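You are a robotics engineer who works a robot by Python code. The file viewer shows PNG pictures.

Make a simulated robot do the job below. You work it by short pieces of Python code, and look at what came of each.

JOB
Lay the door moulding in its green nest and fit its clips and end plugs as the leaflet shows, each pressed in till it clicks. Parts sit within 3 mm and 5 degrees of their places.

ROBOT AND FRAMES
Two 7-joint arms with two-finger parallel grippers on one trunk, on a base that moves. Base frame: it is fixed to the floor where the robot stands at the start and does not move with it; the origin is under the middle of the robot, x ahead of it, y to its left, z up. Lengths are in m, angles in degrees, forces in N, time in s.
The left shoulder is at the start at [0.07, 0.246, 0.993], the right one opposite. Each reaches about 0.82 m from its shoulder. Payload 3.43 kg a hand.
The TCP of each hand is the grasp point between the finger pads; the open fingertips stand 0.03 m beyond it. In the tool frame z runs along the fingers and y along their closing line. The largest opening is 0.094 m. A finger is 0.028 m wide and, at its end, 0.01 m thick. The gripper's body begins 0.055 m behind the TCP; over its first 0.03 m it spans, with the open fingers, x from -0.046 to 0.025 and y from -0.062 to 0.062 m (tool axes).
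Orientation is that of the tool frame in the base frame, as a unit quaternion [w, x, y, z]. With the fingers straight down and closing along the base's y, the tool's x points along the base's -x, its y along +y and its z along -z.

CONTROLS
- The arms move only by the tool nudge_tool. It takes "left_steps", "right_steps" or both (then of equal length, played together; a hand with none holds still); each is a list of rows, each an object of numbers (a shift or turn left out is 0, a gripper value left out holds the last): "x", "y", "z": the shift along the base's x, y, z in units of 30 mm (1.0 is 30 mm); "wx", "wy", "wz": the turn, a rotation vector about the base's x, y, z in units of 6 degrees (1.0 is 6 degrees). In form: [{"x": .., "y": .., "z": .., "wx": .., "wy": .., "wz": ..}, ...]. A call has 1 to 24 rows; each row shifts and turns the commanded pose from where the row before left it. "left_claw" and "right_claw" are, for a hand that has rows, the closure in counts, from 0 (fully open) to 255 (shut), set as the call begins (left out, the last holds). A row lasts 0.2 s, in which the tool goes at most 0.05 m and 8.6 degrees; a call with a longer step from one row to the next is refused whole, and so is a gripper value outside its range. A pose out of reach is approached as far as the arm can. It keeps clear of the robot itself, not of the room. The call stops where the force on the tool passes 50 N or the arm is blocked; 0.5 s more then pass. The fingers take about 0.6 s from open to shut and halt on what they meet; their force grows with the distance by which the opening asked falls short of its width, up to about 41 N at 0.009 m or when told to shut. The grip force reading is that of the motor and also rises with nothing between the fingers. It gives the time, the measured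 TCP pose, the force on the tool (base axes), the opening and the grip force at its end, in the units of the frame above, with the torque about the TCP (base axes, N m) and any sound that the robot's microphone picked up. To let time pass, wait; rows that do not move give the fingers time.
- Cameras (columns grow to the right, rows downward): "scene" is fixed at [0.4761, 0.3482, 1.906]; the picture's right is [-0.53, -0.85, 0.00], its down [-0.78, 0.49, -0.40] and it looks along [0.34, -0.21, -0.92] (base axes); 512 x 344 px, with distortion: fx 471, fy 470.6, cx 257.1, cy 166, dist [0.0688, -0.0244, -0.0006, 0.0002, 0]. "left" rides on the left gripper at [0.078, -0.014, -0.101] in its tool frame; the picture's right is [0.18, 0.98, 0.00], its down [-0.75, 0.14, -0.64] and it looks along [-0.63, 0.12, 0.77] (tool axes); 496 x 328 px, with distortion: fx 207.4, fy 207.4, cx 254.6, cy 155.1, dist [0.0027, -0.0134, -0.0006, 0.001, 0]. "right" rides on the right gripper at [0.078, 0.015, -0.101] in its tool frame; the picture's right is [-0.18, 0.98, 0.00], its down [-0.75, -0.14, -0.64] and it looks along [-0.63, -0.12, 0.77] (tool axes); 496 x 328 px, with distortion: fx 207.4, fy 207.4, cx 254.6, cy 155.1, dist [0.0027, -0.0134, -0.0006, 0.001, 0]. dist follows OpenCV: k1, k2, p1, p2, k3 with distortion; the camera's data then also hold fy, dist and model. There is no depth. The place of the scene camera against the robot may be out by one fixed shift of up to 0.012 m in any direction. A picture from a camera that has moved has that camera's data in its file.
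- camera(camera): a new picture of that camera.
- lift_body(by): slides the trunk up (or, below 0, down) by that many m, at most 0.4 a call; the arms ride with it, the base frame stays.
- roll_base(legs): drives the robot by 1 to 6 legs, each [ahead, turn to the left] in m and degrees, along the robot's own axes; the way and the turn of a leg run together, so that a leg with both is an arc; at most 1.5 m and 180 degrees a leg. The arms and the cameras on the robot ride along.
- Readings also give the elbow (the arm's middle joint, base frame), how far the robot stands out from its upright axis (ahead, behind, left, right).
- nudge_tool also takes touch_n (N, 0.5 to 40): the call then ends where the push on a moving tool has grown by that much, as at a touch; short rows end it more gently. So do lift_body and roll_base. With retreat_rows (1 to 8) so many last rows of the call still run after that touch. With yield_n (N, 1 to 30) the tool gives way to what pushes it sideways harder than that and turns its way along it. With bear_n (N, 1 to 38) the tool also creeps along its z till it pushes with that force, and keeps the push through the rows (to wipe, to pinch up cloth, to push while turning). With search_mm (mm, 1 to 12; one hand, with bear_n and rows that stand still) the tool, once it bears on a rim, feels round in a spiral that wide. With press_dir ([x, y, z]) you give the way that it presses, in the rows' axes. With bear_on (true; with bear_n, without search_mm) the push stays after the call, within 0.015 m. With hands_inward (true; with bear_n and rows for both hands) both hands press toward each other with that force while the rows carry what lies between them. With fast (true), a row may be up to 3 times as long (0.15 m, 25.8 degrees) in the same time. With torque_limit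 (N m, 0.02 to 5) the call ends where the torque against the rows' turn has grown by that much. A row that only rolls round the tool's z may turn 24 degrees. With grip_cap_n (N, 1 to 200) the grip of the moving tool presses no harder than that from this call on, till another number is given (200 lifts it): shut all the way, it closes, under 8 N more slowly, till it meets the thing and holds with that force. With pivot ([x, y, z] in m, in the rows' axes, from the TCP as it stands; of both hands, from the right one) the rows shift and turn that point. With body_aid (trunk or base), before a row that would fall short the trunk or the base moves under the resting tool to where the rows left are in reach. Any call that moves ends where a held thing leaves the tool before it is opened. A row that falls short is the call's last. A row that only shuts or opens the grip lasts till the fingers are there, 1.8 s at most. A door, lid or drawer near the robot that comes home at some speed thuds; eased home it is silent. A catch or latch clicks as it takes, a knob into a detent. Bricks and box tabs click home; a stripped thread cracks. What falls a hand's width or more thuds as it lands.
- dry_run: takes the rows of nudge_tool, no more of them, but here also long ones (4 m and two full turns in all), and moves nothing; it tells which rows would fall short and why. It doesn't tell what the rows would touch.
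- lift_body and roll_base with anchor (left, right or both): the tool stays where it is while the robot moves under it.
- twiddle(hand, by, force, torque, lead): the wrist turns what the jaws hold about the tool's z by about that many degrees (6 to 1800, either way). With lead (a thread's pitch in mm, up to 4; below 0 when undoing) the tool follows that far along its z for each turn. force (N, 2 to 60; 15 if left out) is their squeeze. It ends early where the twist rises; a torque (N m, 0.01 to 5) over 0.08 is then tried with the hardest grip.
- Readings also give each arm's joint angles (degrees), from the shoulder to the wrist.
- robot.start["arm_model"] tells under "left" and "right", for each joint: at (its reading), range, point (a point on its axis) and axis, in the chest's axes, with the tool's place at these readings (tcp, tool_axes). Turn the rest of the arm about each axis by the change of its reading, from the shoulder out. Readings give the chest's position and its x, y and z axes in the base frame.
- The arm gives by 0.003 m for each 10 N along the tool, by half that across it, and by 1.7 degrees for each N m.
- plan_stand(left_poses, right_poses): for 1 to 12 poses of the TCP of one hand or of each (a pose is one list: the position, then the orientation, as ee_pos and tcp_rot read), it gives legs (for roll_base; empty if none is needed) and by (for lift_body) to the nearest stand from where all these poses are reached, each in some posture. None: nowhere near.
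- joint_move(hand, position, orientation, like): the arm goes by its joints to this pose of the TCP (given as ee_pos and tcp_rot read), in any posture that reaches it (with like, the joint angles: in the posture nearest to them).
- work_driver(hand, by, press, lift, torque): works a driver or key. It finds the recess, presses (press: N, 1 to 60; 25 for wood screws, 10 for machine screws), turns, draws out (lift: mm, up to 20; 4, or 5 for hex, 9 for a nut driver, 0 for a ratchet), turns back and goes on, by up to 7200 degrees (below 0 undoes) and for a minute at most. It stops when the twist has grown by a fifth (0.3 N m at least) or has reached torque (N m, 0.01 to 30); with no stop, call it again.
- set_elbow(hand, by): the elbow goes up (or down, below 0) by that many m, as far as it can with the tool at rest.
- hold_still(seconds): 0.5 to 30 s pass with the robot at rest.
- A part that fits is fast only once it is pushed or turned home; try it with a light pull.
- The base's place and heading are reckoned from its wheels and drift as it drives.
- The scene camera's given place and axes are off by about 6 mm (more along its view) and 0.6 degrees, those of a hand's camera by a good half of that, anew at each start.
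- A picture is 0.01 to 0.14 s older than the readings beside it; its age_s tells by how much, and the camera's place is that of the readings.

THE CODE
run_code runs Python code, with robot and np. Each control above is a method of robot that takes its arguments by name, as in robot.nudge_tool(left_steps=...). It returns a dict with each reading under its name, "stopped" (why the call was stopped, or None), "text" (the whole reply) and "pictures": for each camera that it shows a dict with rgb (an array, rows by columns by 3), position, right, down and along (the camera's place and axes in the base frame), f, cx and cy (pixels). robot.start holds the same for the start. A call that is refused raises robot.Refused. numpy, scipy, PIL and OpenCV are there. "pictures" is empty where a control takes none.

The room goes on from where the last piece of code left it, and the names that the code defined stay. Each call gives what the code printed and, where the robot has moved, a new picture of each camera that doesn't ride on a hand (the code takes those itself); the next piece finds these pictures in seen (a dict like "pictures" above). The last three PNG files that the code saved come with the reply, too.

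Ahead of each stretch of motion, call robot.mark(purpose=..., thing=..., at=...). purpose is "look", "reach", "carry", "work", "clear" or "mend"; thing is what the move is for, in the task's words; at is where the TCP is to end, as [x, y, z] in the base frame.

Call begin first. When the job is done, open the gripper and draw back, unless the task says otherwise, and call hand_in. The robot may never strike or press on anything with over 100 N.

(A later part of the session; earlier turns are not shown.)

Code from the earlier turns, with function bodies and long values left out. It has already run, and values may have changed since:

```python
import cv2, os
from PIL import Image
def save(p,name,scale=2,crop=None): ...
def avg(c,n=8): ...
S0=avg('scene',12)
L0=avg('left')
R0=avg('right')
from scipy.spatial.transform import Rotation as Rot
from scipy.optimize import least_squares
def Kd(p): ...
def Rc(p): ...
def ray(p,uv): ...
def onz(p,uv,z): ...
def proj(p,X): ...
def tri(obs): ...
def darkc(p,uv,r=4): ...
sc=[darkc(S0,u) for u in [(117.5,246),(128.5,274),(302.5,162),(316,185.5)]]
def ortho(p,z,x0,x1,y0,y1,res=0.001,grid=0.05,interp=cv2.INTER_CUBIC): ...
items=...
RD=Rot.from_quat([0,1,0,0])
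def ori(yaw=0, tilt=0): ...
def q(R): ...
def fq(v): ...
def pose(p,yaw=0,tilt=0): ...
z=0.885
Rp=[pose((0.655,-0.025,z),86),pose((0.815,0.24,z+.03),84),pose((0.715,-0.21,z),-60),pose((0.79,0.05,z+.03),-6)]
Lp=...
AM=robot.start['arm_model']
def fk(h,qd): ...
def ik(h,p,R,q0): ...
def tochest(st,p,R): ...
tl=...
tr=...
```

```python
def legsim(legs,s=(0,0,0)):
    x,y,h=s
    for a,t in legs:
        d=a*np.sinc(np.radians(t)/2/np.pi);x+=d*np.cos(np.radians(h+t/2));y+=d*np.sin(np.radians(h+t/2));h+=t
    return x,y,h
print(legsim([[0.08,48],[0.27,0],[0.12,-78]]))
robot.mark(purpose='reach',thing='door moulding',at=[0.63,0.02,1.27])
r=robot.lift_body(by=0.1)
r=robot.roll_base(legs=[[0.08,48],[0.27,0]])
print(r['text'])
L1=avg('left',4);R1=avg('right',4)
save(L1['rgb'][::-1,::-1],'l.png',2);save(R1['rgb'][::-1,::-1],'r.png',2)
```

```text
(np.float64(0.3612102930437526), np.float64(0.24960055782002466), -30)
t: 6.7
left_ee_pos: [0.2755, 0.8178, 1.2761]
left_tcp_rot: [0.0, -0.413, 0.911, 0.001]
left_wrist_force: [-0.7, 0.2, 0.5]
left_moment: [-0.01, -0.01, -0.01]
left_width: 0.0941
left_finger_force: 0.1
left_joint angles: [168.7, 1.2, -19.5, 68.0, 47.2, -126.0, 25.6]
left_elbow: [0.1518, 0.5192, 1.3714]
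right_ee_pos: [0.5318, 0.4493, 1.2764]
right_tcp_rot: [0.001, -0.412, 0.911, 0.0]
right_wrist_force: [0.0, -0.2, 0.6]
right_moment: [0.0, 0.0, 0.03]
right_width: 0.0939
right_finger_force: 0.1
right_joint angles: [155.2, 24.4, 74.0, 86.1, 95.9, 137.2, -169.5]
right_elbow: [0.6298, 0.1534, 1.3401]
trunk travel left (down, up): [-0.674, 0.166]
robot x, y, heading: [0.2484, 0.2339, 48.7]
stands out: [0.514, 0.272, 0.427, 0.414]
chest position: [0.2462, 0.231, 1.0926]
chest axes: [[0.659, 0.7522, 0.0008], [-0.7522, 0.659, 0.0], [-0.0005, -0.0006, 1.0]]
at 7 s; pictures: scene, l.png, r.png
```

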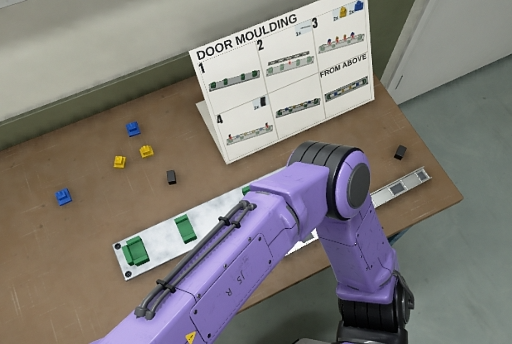

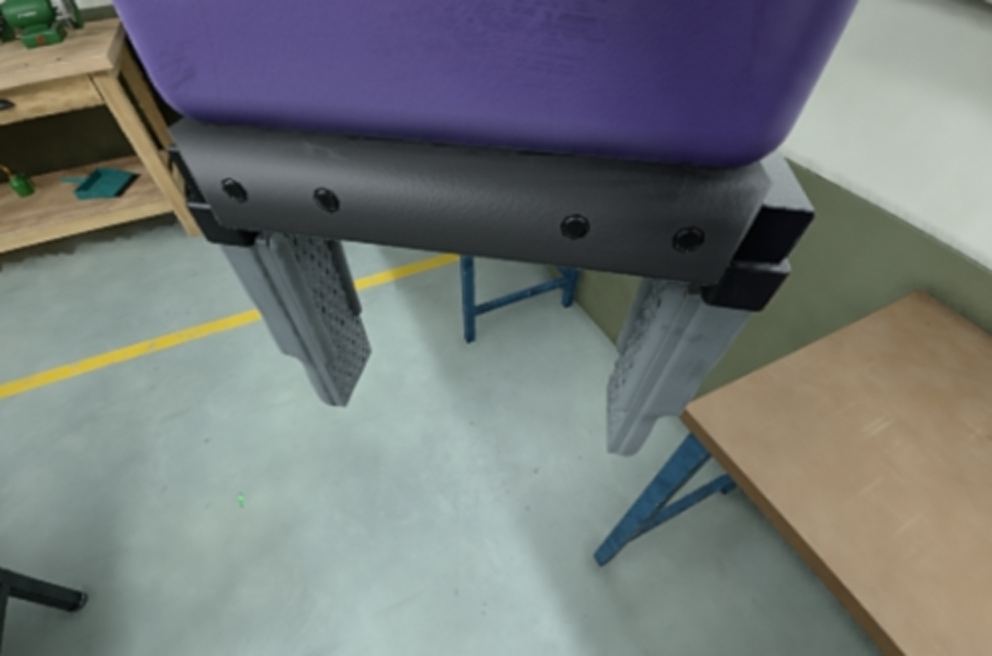

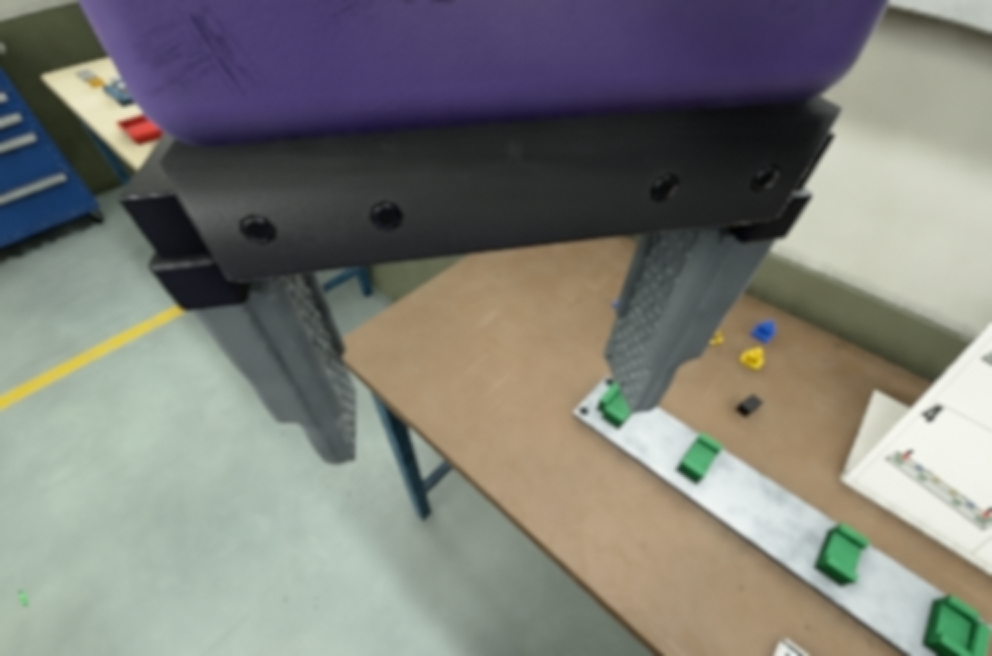

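```python
r=robot.roll_base(legs=[[0.125,-78.5]])
print(r['text'])
L2=avg('left',8);R2=avg('right',8);S2=avg('scene',4)
ST=r;L2['st']=r;R2['st']=r
save(L2['rgb'][::-1,::-1],'l.png',3);save(R2['rgb'][::-1,::-1],'r.png',3)
```

```text
t: 11.1
left_ee_pos: [0.9431, 0.3226, 1.2751]
left_tcp_rot: [-0.001, 0.272, 0.962, -0.001]
left_wrist_force: [0.2, -0.4, -0.2]
left_moment: [-0.03, 0.03, 0.03]
left_width: 0.0941
left_finger_force: 0.0
left_joint angles: [168.7, 1.2, -19.5, 68.0, 47.1, -126.0, 25.6]
left_elbow: [0.6269, 0.3957, 1.3721]
right_ee_pos: [0.623, 0.007, 1.2738]
right_tcp_rot: [0.0, 0.272, 0.962, 0.0]
right_wrist_force: [-0.3, 0.5, 0.2]
right_moment: [0.03, 0.02, -0.02]
right_width: 0.0939
right_finger_force: 0.1
right_joint angles: [155.1, 24.3, 74.0, 86.1, 95.9, 137.2, -169.5]
right_elbow: [0.35, -0.1374, 1.3376]
trunk travel left (down, up): [-0.674, 0.166]
robot x, y, heading: [0.3575, 0.2552, -31.6]
stands out: [0.515, 0.272, 0.427, 0.413]
chest position: [0.3605, 0.2511, 1.0931]
chest axes: [[0.8529, -0.522, 0.0001], [0.522, 0.8529, -0.0002], [0.0, 0.0002, 1.0]]
at 11 s; pictures: scene, l.png, r.png
```

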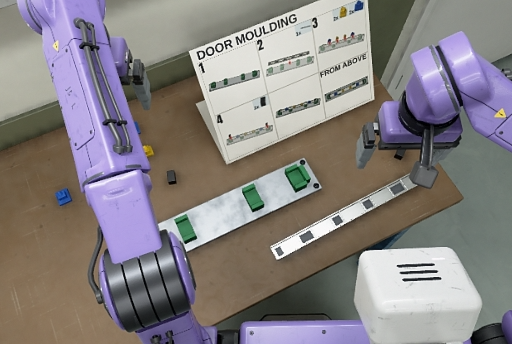

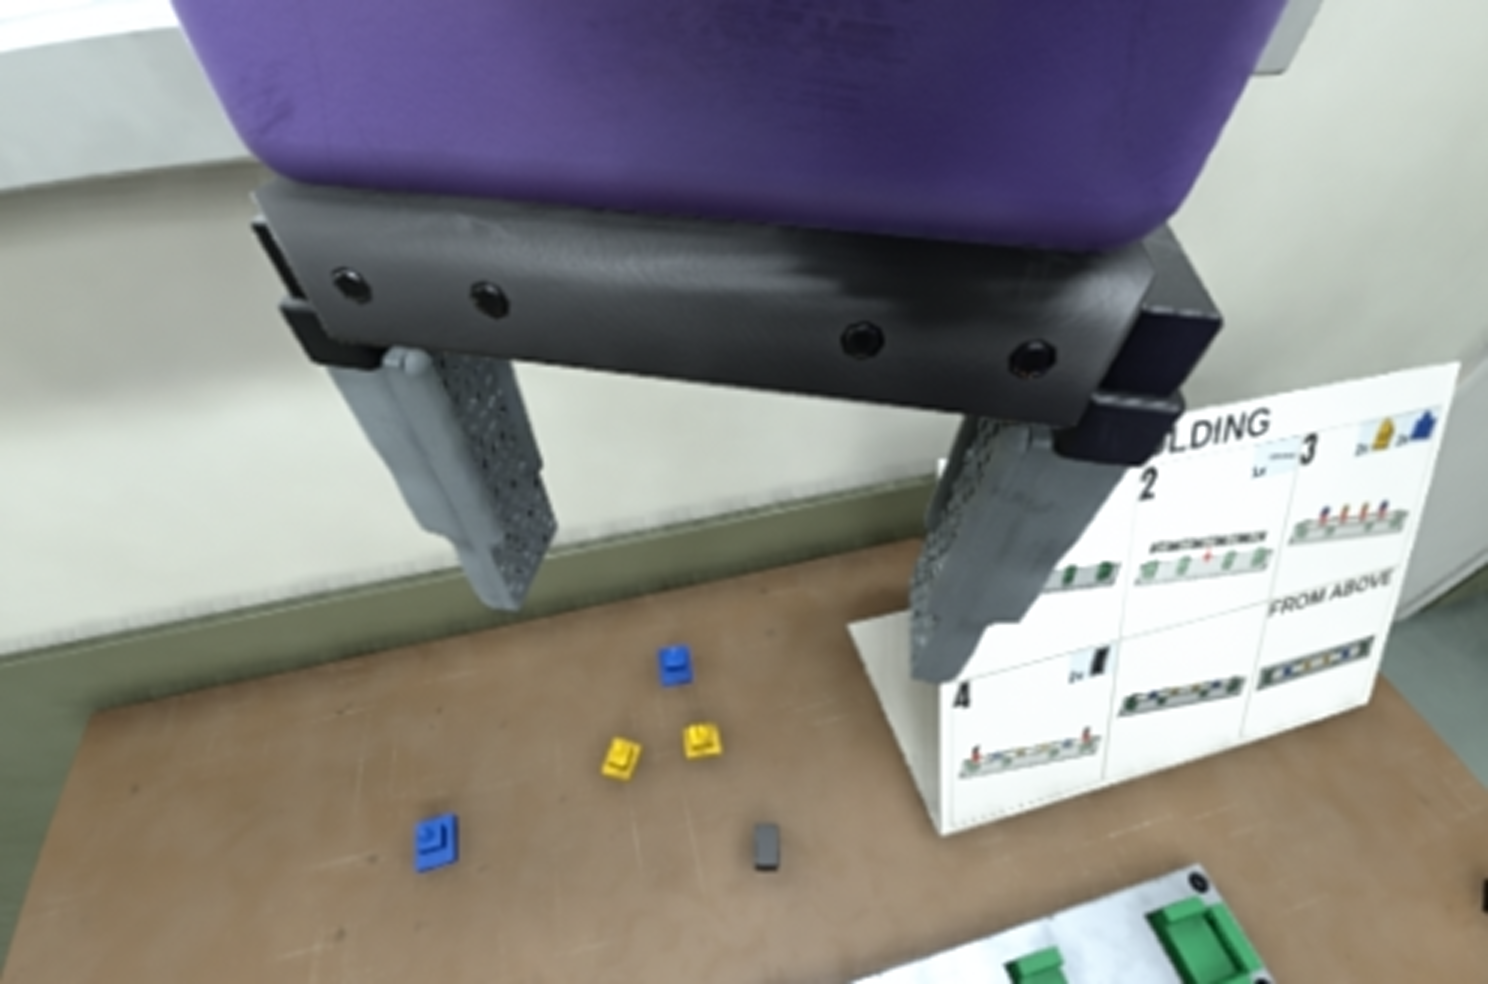

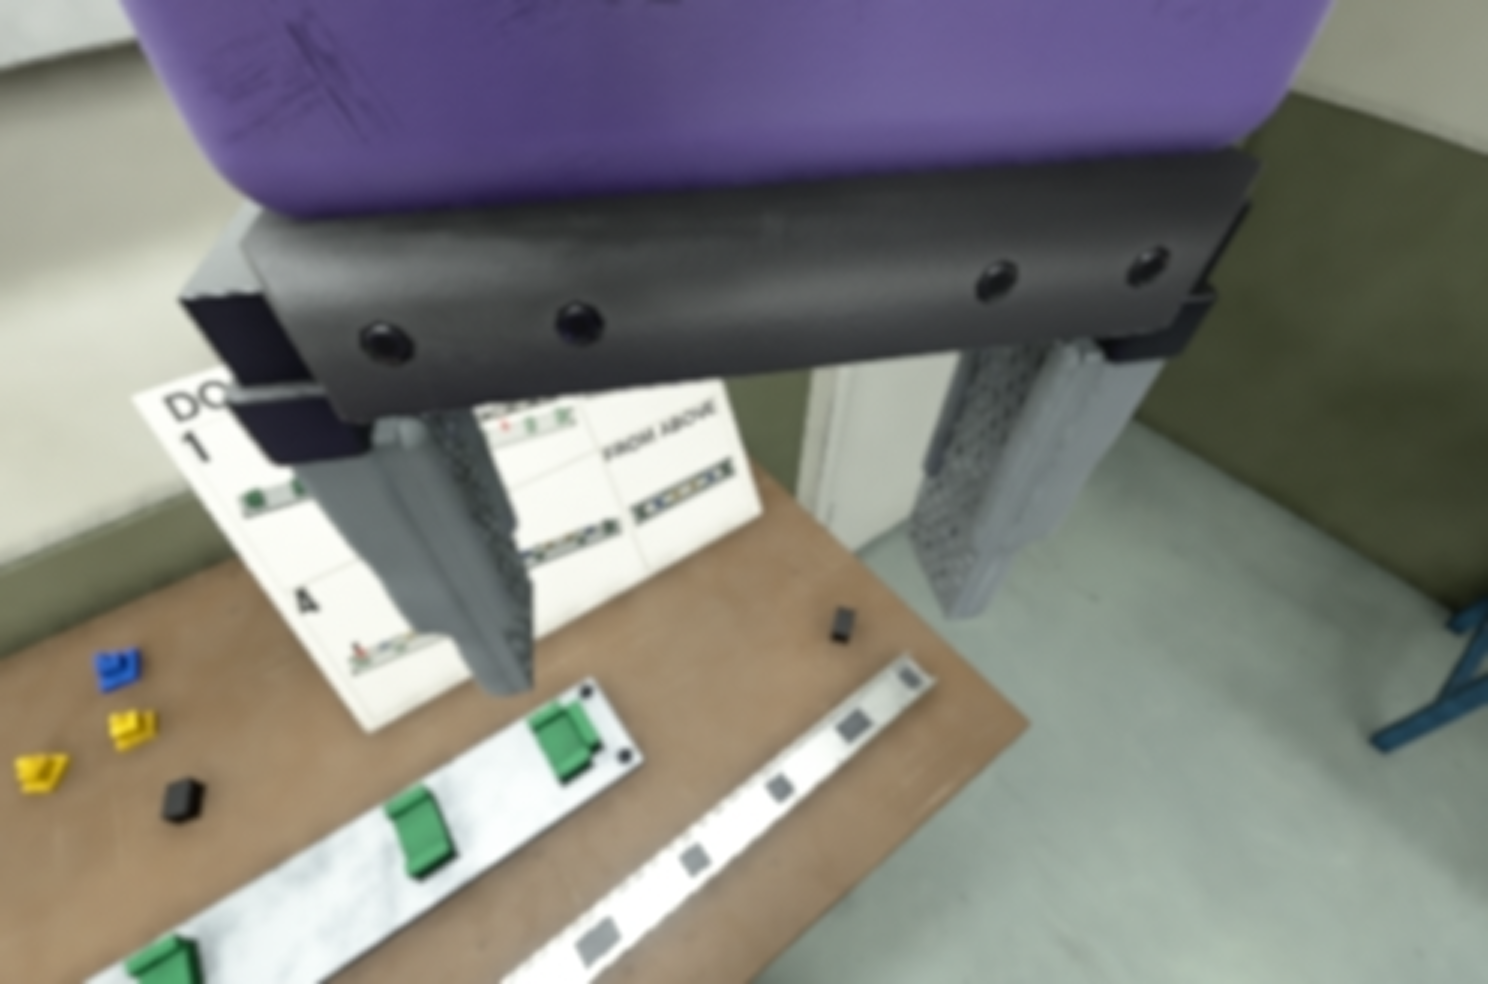

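```python
def fl(u,v,s=3,x0=0,y0=0):
    # from flipped, scaled picture coords to raw pixel
    return np.array([495-((u+.5)/s-.5+x0),327-((v+.5)/s-.5+y0)])
def blob(p,uv,r=10,frac=0.5):
    g=p['rgb'].astype(np.float32)[:,:,1];u,v=int(round(uv[0])),int(round(uv[1]))
    g=np.pad(g,r,mode='edge');w=g[v:v+2*r+1,u:u+2*r+1];k=6
    w=cv2.resize(w,None,fx=k,fy=k,interpolation=cv2.INTER_CUBIC);c=w.shape[0]//2
    lo=w[c-3:c+4,c-3:c+4].min();hi=np.percentile(w,85)
    n,lab=cv2.connectedComponents((w<lo+frac*(hi-lo)).astype(np.uint8),connectivity=4)
    m=lab==lab[c,c];yy,xx=np.nonzero(m)
    return np.array([(xx.mean()+.5)/k-.5+u-r,(yy.mean()+.5)/k-.5+v-r]),m.sum()/k/k
spk=[blob(S0,u,10,.4) for u in [(279,251),(306.5,236.5),(337,220),(367.5,203.5),(397,188),(422,175)]]
print(spk)
spk=[a for a,b in spk]
X=onz(S0,spk,0.853);print(X,np.linalg.norm(np.diff(X,axis=0),axis=1))
rpk=[blob(R2,fl(*u),12,.4) for u in [(598,938),(695,859),(780,787),(853,725),(909,678)]];print(rpk)
rpk=[a for a,b in rpk]
X=onz(R2,rpk,0.853);print(X,np.linalg.norm(np.diff(X,axis=0),axis=1))
r2s=[darkc(R2,fl(*u),3) for u in [(587,692),(625,756)]]
l2s=darkc(L2,fl(1198,881),4)
print(onz(R2,r2s,0.858),onz(L2,l2s,0.858),tri([(R2,r2s[0]),(L2,l2s)]))
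Image.fromarray(np.vstack([ortho(R2,0.857,0.58,0.9,-0.3,0.5,0.0006),ortho(S0,0.857,0.58,0.9,-0.3,0.5,0.0006)])).save('a.png')
save(S0,'b.png',12,(105,205,205,285))
save(S0,'c.png',12,(232,150,332,220))
```

```text
[(array([278.9001, 250.9114]), np.float64(47.861111111111114)), (array([306.1054, 236.317 ]), np.float64(103.75)), (array([336.9488, 219.8882]), np.float64(67.19444444444444)), (array([367.5055, 203.7575]), np.float64(66.47222222222221)), (array([396.9196, 188.2315]), np.float64(101.33333333333333)), (array([421.4769, 175.3744]), np.float64(45.19444444444445))]
[[ 0.6643  0.1724  0.853 ]
 [ 0.6597  0.1012  0.853 ]
 [ 0.6541  0.0184  0.853 ]
 [ 0.6483 -0.0655  0.853 ]
 [ 0.6427 -0.1483  0.853 ]
 [ 0.6378 -0.2186  0.853 ]] [0.0714 0.0829 0.0841 0.0829 0.0705]
[(array([296.1934,  13.6492]), np.float64(124.22222222222223)), (array([263.7808,  40.8729]), np.float64(62.05555555555555)), (array([235.3807,  64.7618]), np.float64(47.833333333333336)), (array([210.707 ,  85.6663]), np.float64(72.52777777777779)), (array([192.0712, 101.4137]), np.float64(29.38888888888889))]
[[ 0.6594  0.0915  0.853 ]
 [ 0.6528  0.0081  0.853 ]
 [ 0.646  -0.0759  0.853 ]
 [ 0.6394 -0.1594  0.853 ]
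 [ 0.6338 -0.2301  0.853 ]] [0.0837 0.0842 0.0837 0.0709]
[[ 0.8162 -0.0062  0.858 ]
 [ 0.7483  0.0015  0.858 ]] [ 0.8237 -0.0039  0.858 ] (array([ 0.8219, -0.0085,  0.8491]), [array([-0.1,  0.6]), array([ 0.2, -0.7])])
at 11 s; pictures: a.png, b.png, c.png
```

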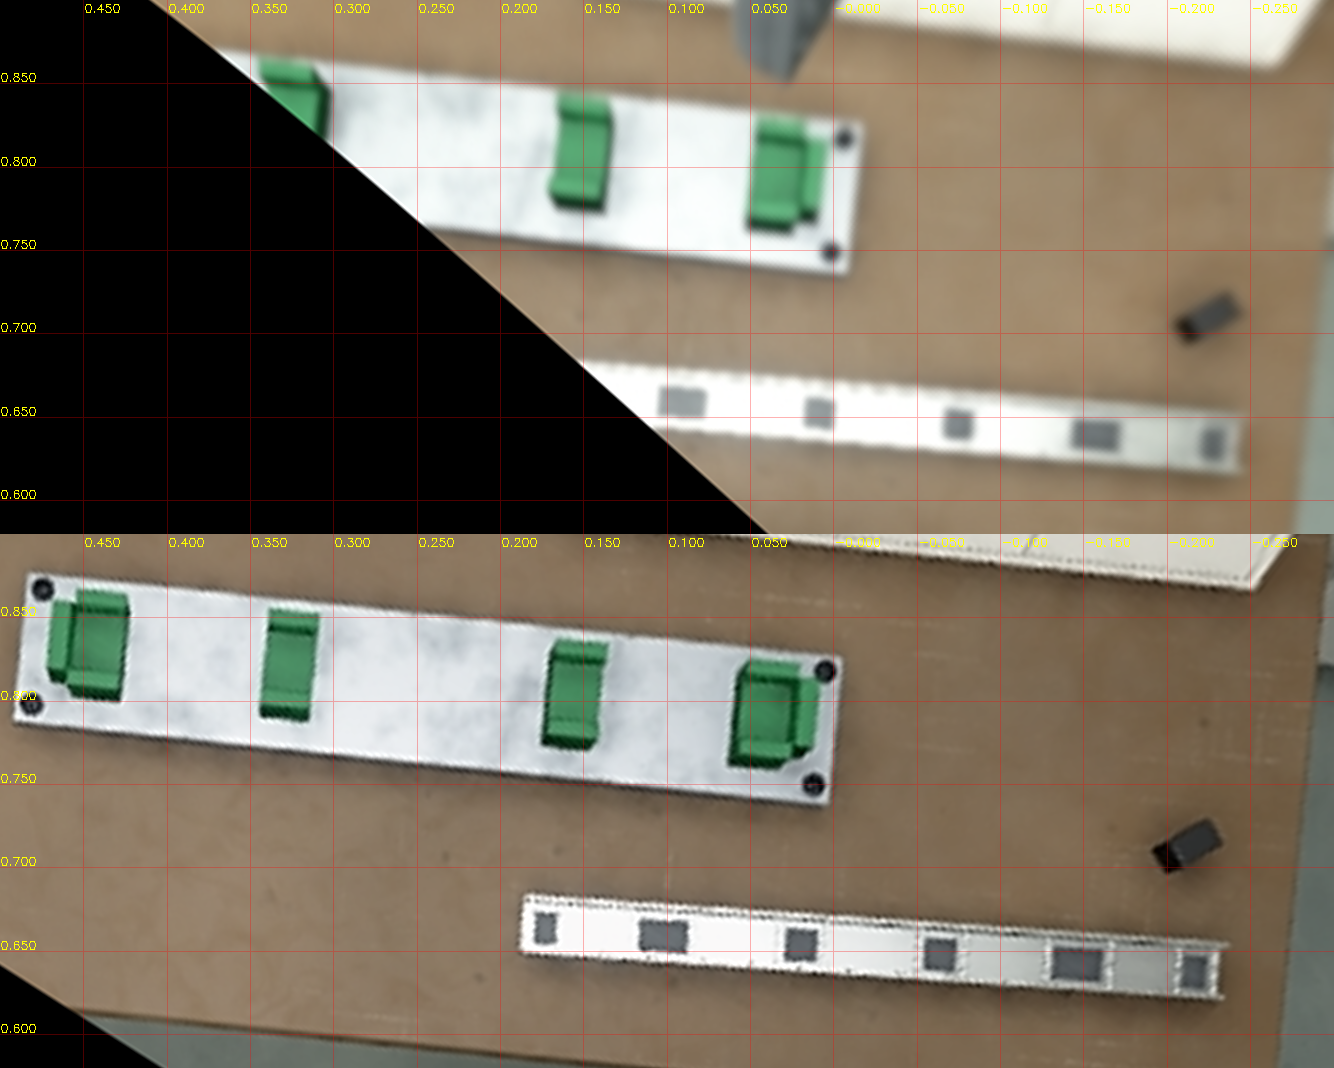

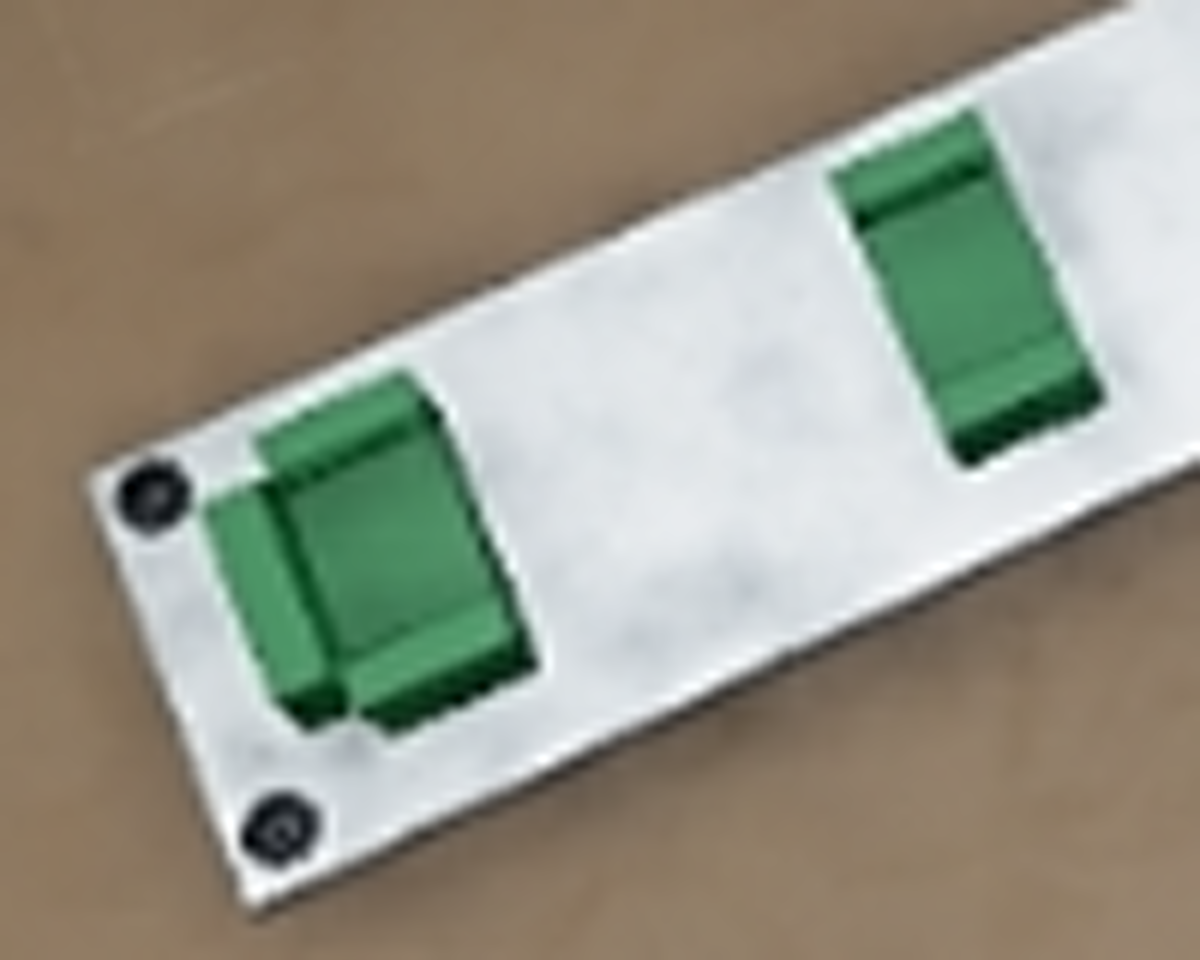

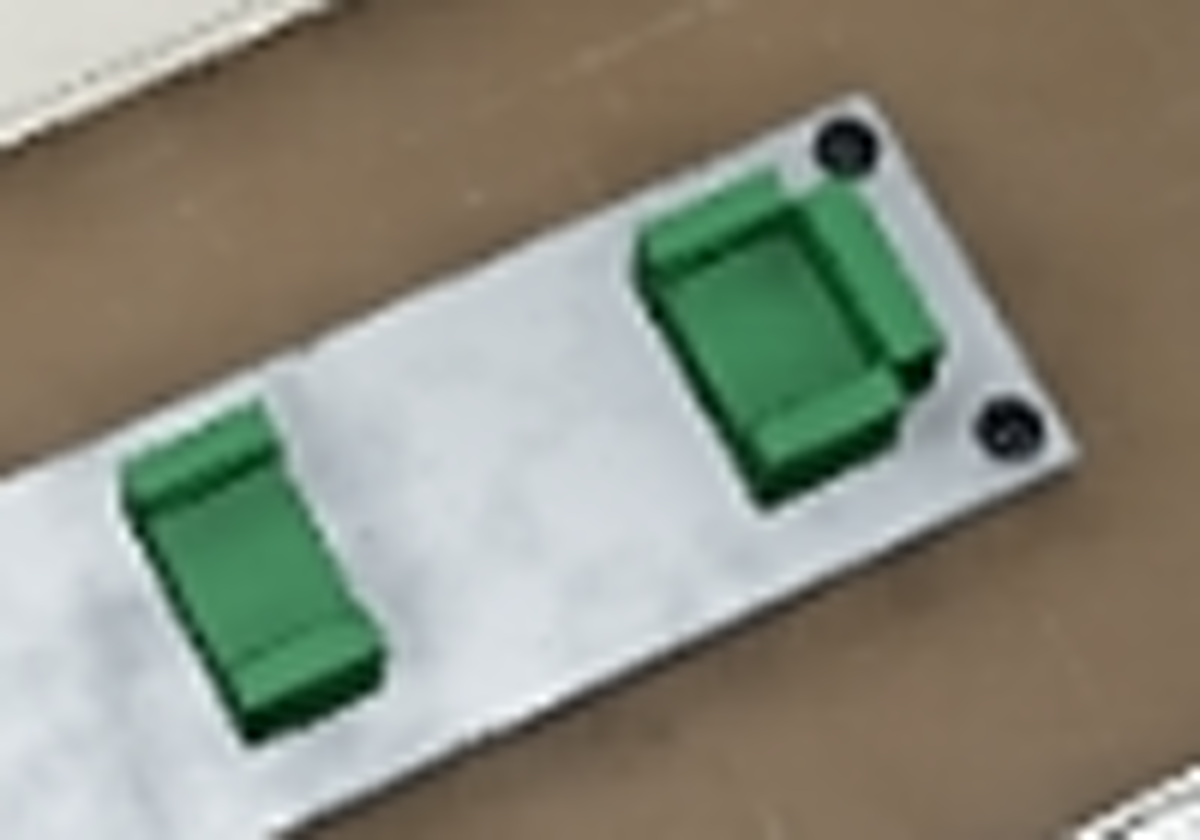

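```python
from scipy.spatial.transform import Slerp
def cur(h): return np.array(ST[h+'_ee_pos'],float),fq(ST[h+'_tcp_rot'])
def rows_from(ps,Rs):
    out=[]
    for i in range(1,len(ps)):
        d=(ps[i]-ps[i-1])/0.03;w=np.degrees((Rs[i]*Rs[i-1].inv()).as_rotvec())/6
        out.append(dict(zip(['x','y','z','wx','wy','wz'],[float(a) for a in np.r_[d,w]])))
    return out
def path(h,p1,R1=None,via=(),step=0.03,astep=5.5,n=None,start=None,rspan=(0,1)):
    p0,R0=start if start is not None else cur(h)
    if R1 is None:R1=R0
    C=np.array([p0]+[np.array(v,float) for v in via]+[np.array(p1,float)])
    for k in range(4):  # round the corners
        if len(C)>2:
            N=[C[0]]
            for i in range(len(C)-1):
                if i>0:N.append(.7*C[i]+.3*C[i+1])
                if i<len(C)-2:N.append(.3*C[i]+.7*C[i+1])
            C=np.array(N+[C[-1]])
    s=np.r_[0,np.cumsum(np.linalg.norm(np.diff(C,axis=0),axis=1))];Lg=s[-1]
    ang=np.degrees((R1*R0.inv()).magnitude())/(rspan[1]-rspan[0])
    if n is None:n=int(min(24,max(1,np.ceil(max(Lg/step,ang/astep)))+(1 if Lg>0.015 else 0)))
    u=np.linspace(0,1,n+1);u=0.5*u+0.5*(3*u**2-2*u**3)
    ps=[np.array([np.interp(a*Lg,s,C[:,k]) for k in range(3)]) for a in u]
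    rv=(R1*R0.inv()).as_rotvec()
    Rs=[Rot.from_rotvec(rv*np.clip((a-rspan[0])/(rspan[1]-rspan[0]),0,1))*R0 for a in u]
    return rows_from(ps,Rs)
def ypr(R): 
    return (R*RD.inv()).as_euler('ZYX',degrees=True)
def rep(r,hs):
    print('t',r['t'],'stopped:',r['stopped'],'chest',r['chest position'])
    for h in hs: print(h,r[h+'_ee_pos'],np.round(ypr(fq(r[h+'_tcp_rot'])),2),'F',r[h+'_wrist_force'],'M',r[h+'_moment'],'w',r[h+'_width'],r[h+'_finger_force'],'q',r[h+'_joint angles'])
    known=set(robot.start.keys())
    for l in r['text'].split('\n'):
        if l.split(':')[0] not in known: print('  >>',l)
def nudge(**kw):
    global ST
    r=robot.nudge_tool(**kw);ST=r
    rep(r,[h for h in('left','right') if h+'_steps' in kw]);return r
def claw(w): return int(round(255*(1-w/0.094)))
def go(h,p,R=None,w=None,via=(),step=0.03,n=None,rspan=(0,1),start=None,**kw):
    a={h+'_steps':path(h,p,R,via,step,n=n,rspan=rspan,start=start)}
    if w is not None:a[h+'_claw']=claw(w)
    return nudge(**a,**kw)
def dry(h,p,R=None,via=(),**k): print(robot.dry_run(**{h+'_steps':path(h,p,R,via,**k)})['text'])
def shot(h,name=None,n=6,s=3):
    p=avg(h,n);p['st']=ST;p['h']=h
    if name: save(p['rgb'][::-1,::-1],name,s)
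    return p
L2['h']='left';R2['h']='right'
dry('right',(0.650,-0.034,0.885),ori(-94.5))
robot.mark(purpose='reach',thing='door moulding',at=[0.650,-0.034,0.884])
go('right',(0.648,-0.030,1.02),ori(-94.5),w=0.066)
R3=shot('right','r.png')
```

```text
every row is in reach
t 14.2 stopped: None chest [0.3606, 0.2507, 1.0931]
right [0.647, -0.0306, 1.0201] [-94.3    0.16  -0.01] F [0.1, 0.1, 0.9] M [0.0, 0.02, 0.0] w 0.0659 0.2 q [132.0, 36.7, 67.7, 117.4, 92.7, 96.1, -74.8]
  >> right joints allow a turn about the tool's z of: [250.0, -90.0]
at 14 s; pictures: scene, r.png
```

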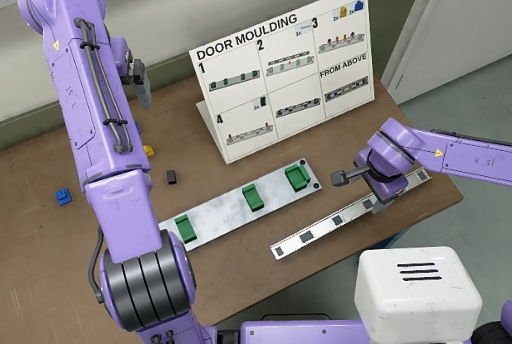

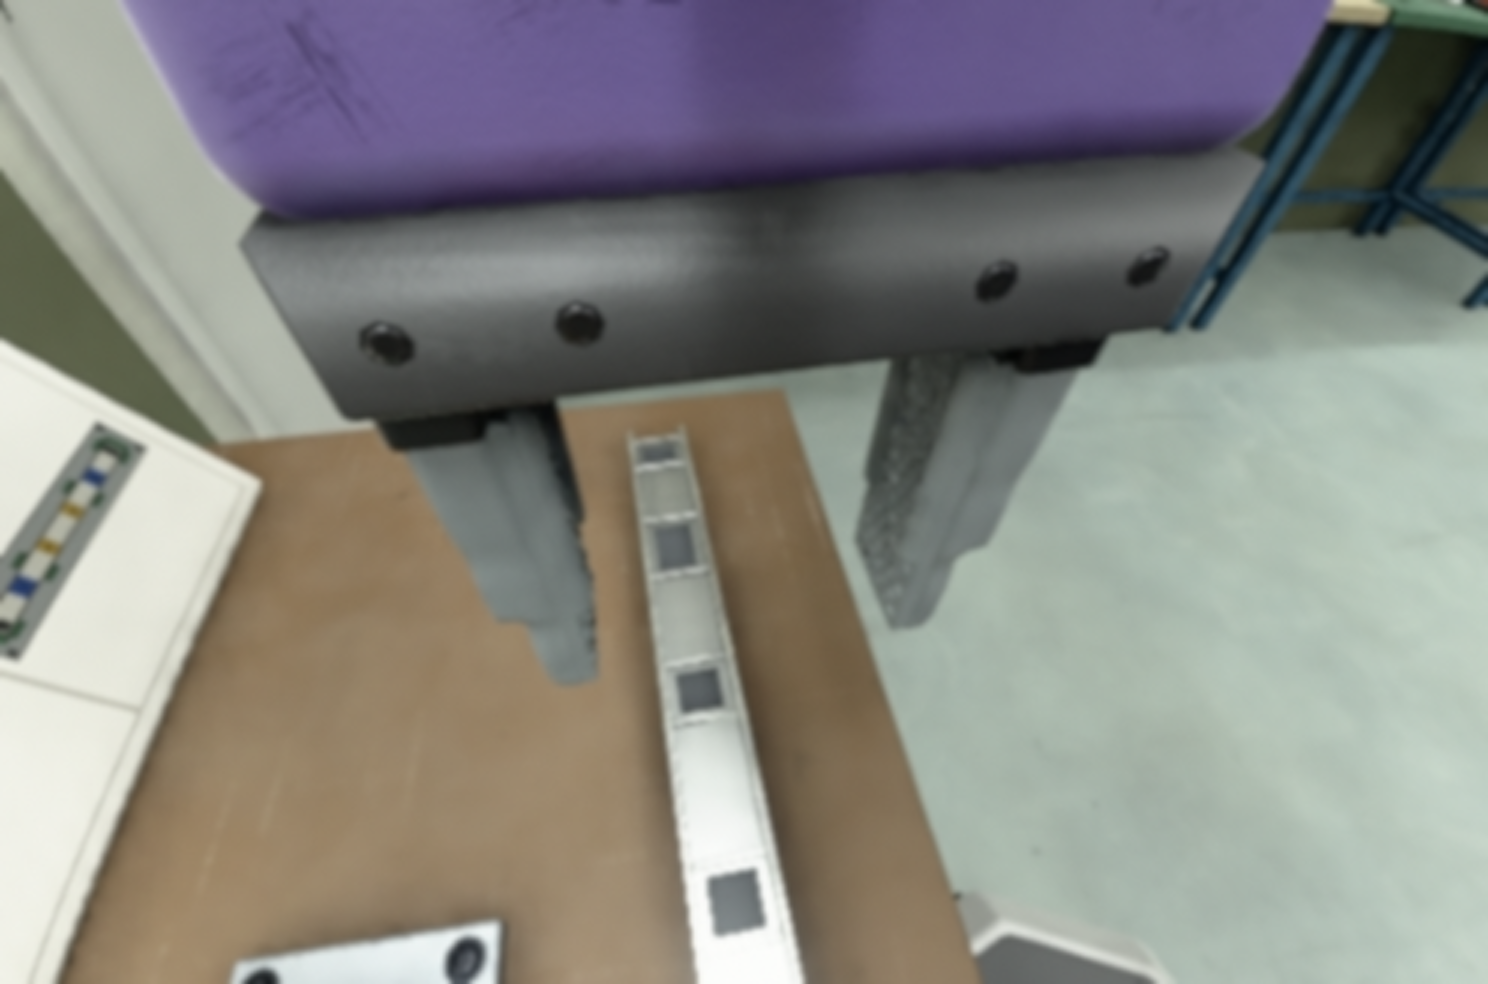

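```python
r3pk=[blob(R3,fl(*u),r,.4) for u,r in [((736,902),18),((700,690),14),((675,546),13),((657,452),10)]];print(r3pk)
r3pk=[a for a,b in r3pk]
print(onz(R3,r3pk,0.853))
for i in range(4): print(tri([(R2,rpk[i+1]),(R3,r3pk[i])]))
r3s=fl(465,960)
print(tri([(R2,r2s[1]),(R3,r3s)]))
go('right',(0.6495,-0.034,0.93),ori(-94.5))
R4=shot('right','r.png')
```

```text
[(array([250.1046,  26.7882]), np.float64(321.61111111111114)), (array([261.9848,  97.4447]), np.float64(191.83333333333334)), (array([270.3296, 145.5665]), np.float64(189.0277777777778)), (array([275.9293, 176.6508]), np.float64(58.083333333333336))]
[[ 0.6531  0.0106  0.853 ]
 [ 0.6462 -0.0739  0.853 ]
 [ 0.6397 -0.1578  0.853 ]
 [ 0.6344 -0.231   0.853 ]]
(array([0.6531, 0.009 , 0.8502]), [array([ 0.4, -0.5]), array([0.4, 1.2])])
(array([ 0.6462, -0.0764,  0.8487]), [array([ 0. , -0.3]), array([0.4, 0.3])])
(array([ 0.6396, -0.1604,  0.8499]), [array([-0. , -0.1]), array([0.2, 0.1])])
(array([ 0.6341, -0.23  ,  0.8536]), [array([0.1, 0.2]), array([-0.2, -0.1])])
(array([ 0.7593, -0.0017,  0.8262]), [array([ 0. , -0.2]), array([0.4, 0.3])])
t 16.1 stopped: None chest [0.3605, 0.2508, 1.0931]
right [0.651, -0.0318, 0.9303] [-94.3   -0.25  -0.23] F [-1.4, -0.1, 0.8] M [0.01, -0.03, 0.01] w 0.0659 0.0 q [122.9, 35.2, 62.2, 120.5, 85.5, 84.7, -66.2]
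  >> right joints allow a turn about the tool's z of: [240.0, -100.0]
at 16 s; pictures: scene, r.png
```

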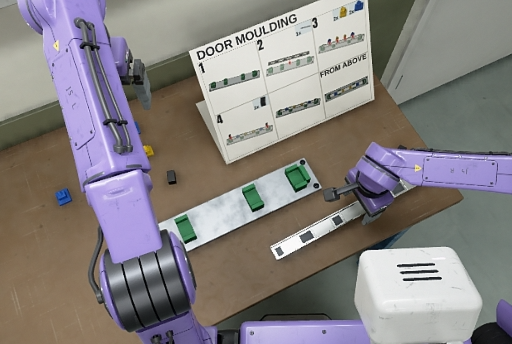

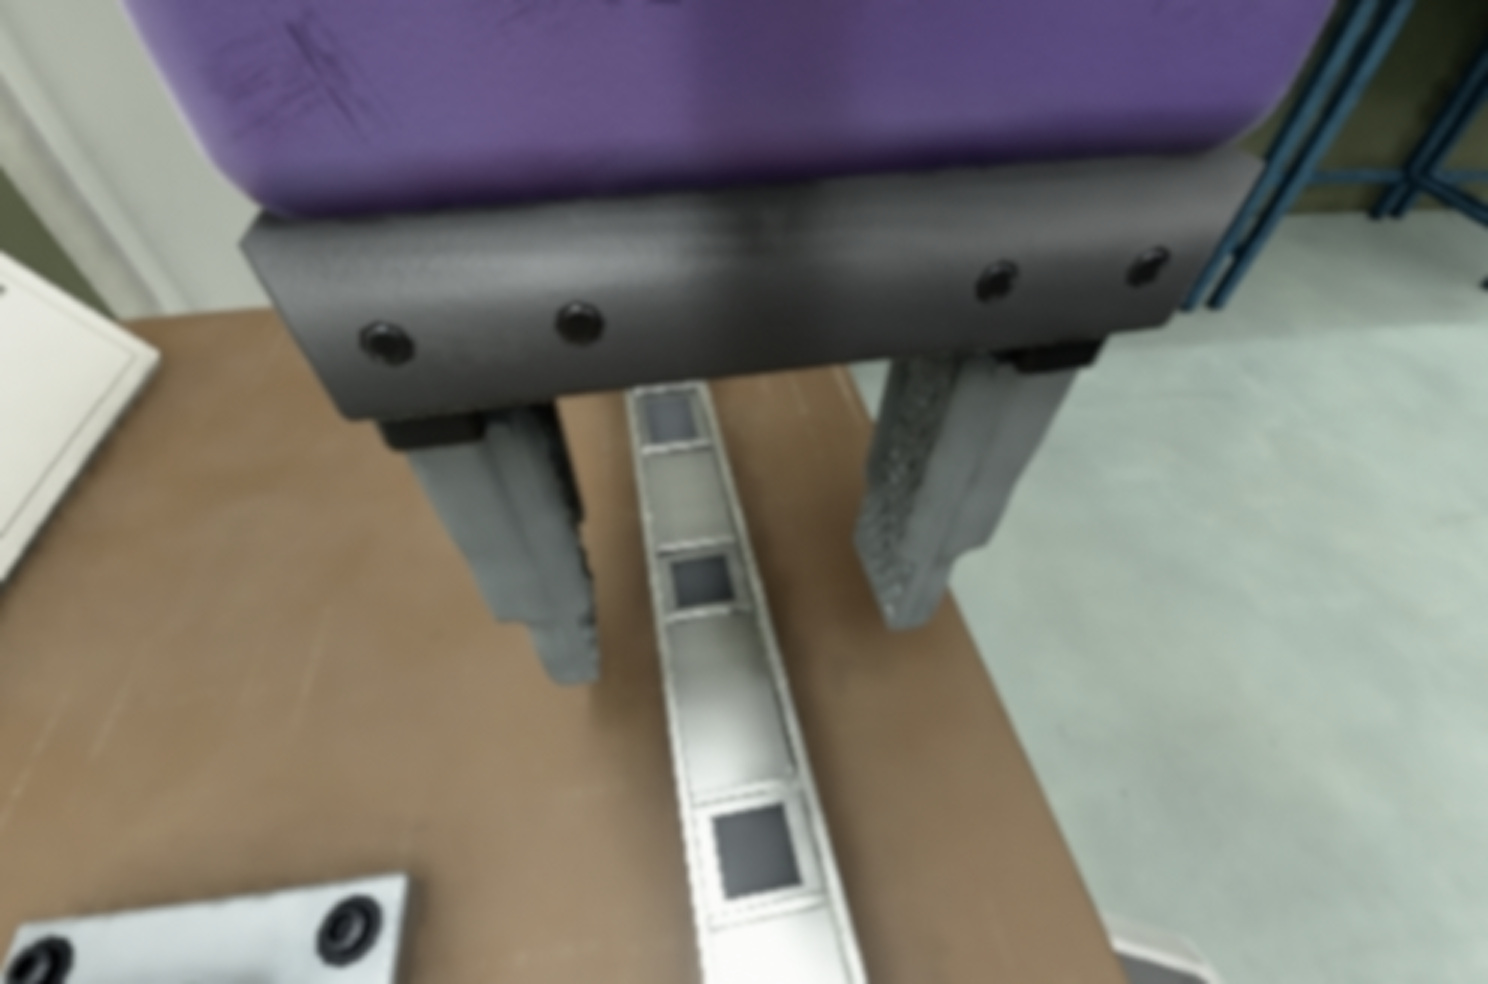

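```python
r4pk=[blob(R4,fl(*u),r,.4)[0] for u,r in [((757,851),26),((702,580),15),((669,416),13)]]
print(onz(R4,r4pk,0.853))
for i in range(3): print(tri([(R4,r4pk[i]),(R3,r3pk[i]),(R2,rpk[i+1])]))
def toolpose(p): return np.array(p['st'][p['h']+'_ee_pos']),fq(p['st'][p['h']+'_tcp_rot'])
for p in (R2,R3,R4,L2):
    t,R=toolpose(p);print(R.inv().apply(p['position']-t),np.degrees((R.inv()*Rot.from_matrix(Rc(p))).as_rotvec()))
def zoom(p,box,s=6,lines=(),pts=(),flip=True,gamma=1.0):
    # box in flipped raw pixel coords
    x0,y0,x1,y1=box;im=p['rgb'][::-1,::-1] if flip else p['rgb']
    im=cv2.resize(np.ascontiguousarray(im[y0:y1,x0:x1]),None,fx=s,fy=s,interpolation=cv2.INTER_CUBIC)
    if gamma!=1: im=(255*(im/255.)**gamma).astype(np.uint8)
    def T(X):
        uv=proj(p,X)
        if flip: uv=np.array([495,327])-uv
        return ((uv-[x0,y0]+.5)*s-.5)
    for Lx in lines:
        cv2.polylines(im,[np.round(T(Lx)*16).astype(np.int32)],False,(255,0,0),1,cv2.LINE_AA,4)
    for X in pts:
        a=np.round(T(X)[0]).astype(int);cv2.drawMarker(im,(int(a[0]),int(a[1])),(255,0,255),cv2.MARKER_CROSS,12,1)
    return im
def put(im,n): Image.fromarray(im).save(n)
def fingers(p,hw=0.007):
    t,R=toolpose(p);w=p['st'][p['h']+'_width']/2
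    return [t+R.apply([[hw,s*w,.03],[-hw,s*w,.03],[-hw,s*(w+.01),.03],[hw,s*(w+.01),.03],[hw,s*w,.03]]) for s in(1,-1)]+[t+R.apply([[.014,s*w,0],[-.014,s*w,0]]) for s in(1,-1)]
put(zoom(R4,(150,120,350,260),7,fingers(R4,.014)),'a.png')
put(zoom(L2,(130,110,360,250),6,fingers(L2,.014)),'b.png')
```

```text
[[ 0.6527  0.0107  0.853 ]
 [ 0.6457 -0.0737  0.853 ]
 [ 0.6402 -0.1617  0.853 ]]
(array([0.6528, 0.0094, 0.8507]), [array([0.8, 0.9]), array([0.1, 0.8]), array([ 0.4, -0.7])])
(array([ 0.6459, -0.0759,  0.85  ]), [array([0.6, 0. ]), array([0.1, 0.5]), array([ 0.1, -0.4])])
(array([ 0.6398, -0.1585,  0.8543]), [array([-0.7, -0.7]), array([0.2, 0.8]), array([0.3, 0.1])])
[ 0.0796  0.0146 -0.1016] [-29.0123 -34.814   96.0173]
[ 0.0781  0.0147 -0.1023] [-29.0036 -34.8304  96.2133]
[ 0.0774  0.0144 -0.1007] [-28.9269 -34.8622  96.0316]
[ 0.0786 -0.0136 -0.1   ] [-33.4418 -27.5791  75.897 ]
at 16 s; pictures: a.png, b.png
```

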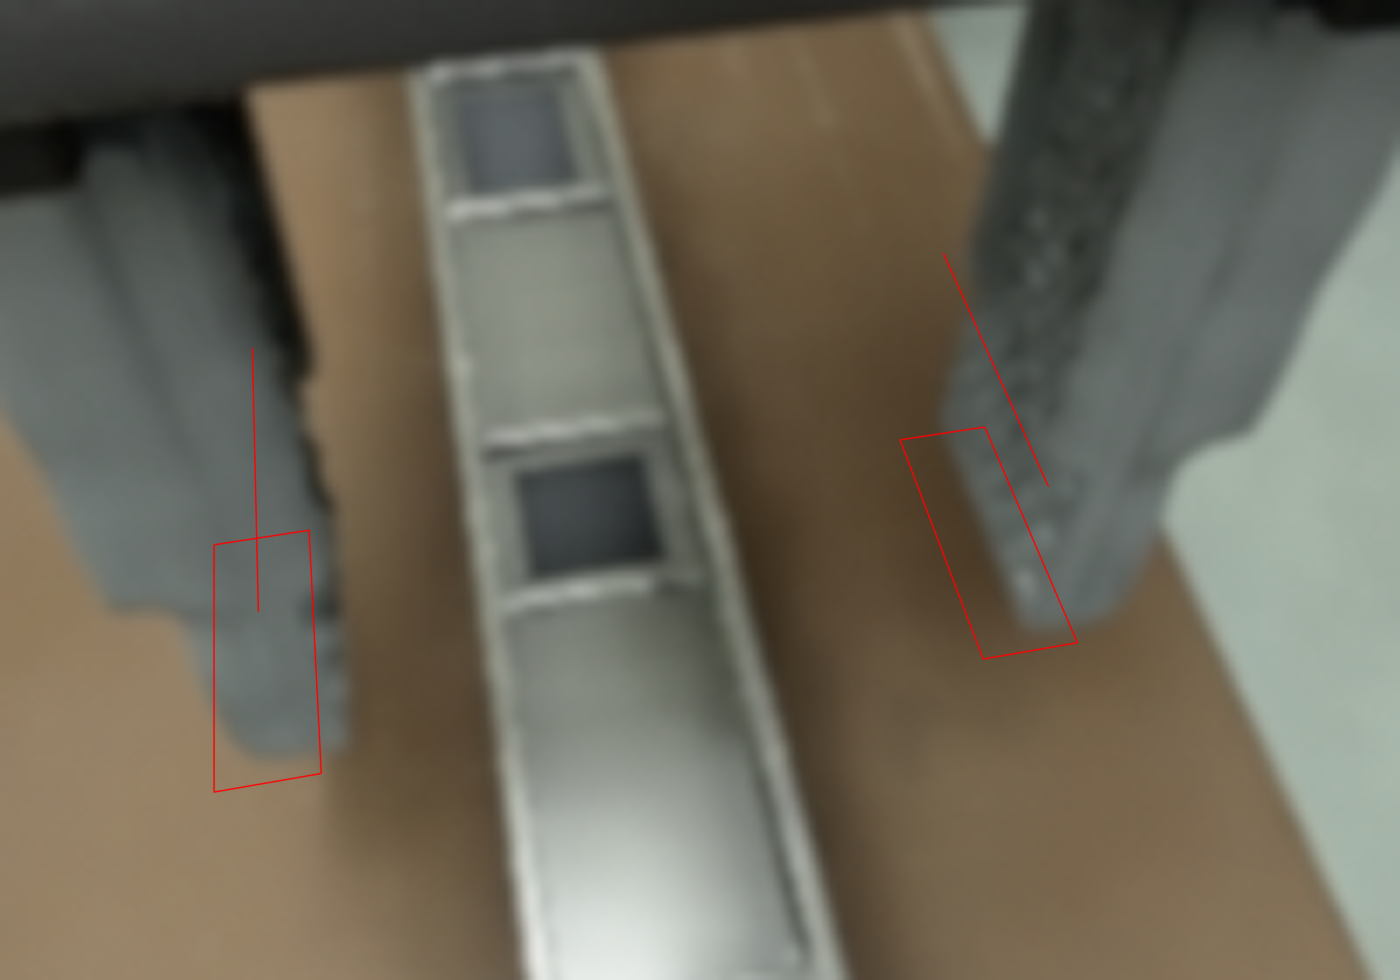

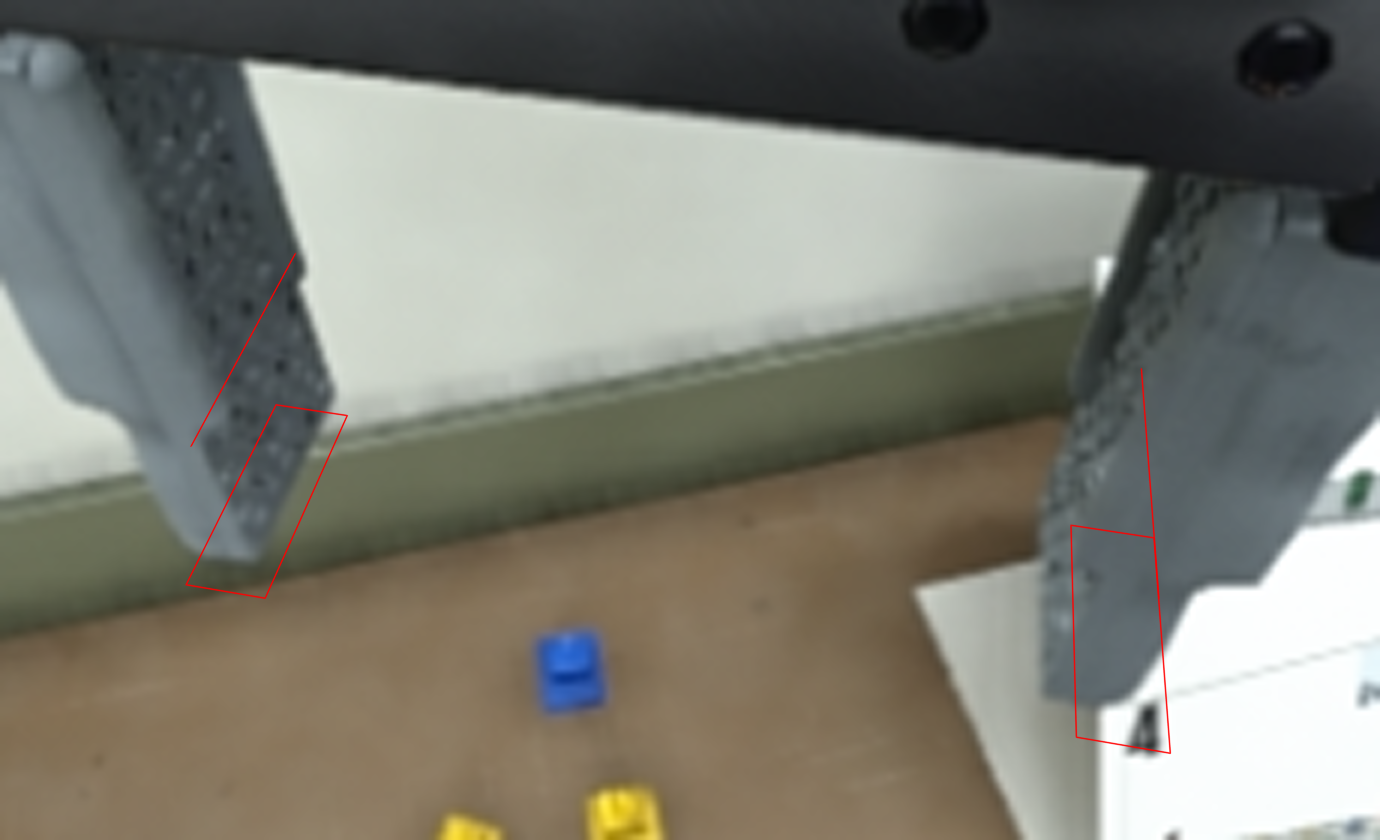

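```python
for i in range(3):
    r=robot.camera(camera='right');print(r.keys() if i==0 else '',r['text'] if i==0 else '',r['pictures']['right']['position'])
def gridzoom(p,cs,r=12,s=14,flip=True):
    tiles=[]
    for (u,v) in cs:
        u=int(round(u));v=int(round(v));im=p['rgb'][::-1,::-1] if flip else p['rgb']
        im=np.pad(im,((r,r),(r,r),(0,0)),mode='edge')[v:v+2*r+1,u:u+2*r+1]
        t=cv2.resize(np.ascontiguousarray(im),None,fx=s,fy=s,interpolation=cv2.INTER_CUBIC)
        tiles.append(t)
    return np.hstack(tiles)
put(zoom(R4,(190,160,310,328),7),'a.png')
put(zoom(R4,(0,260,160,328),8),'b.png')
```

```text
dict_keys(['stopped', 'text', 'taken', 'pictures']) taken [0.6716 0.0447 1.0306]
  [0.6716 0.0447 1.0306]
  [0.6716 0.0447 1.0306]
at 16 s; pictures: a.png, b.png
```

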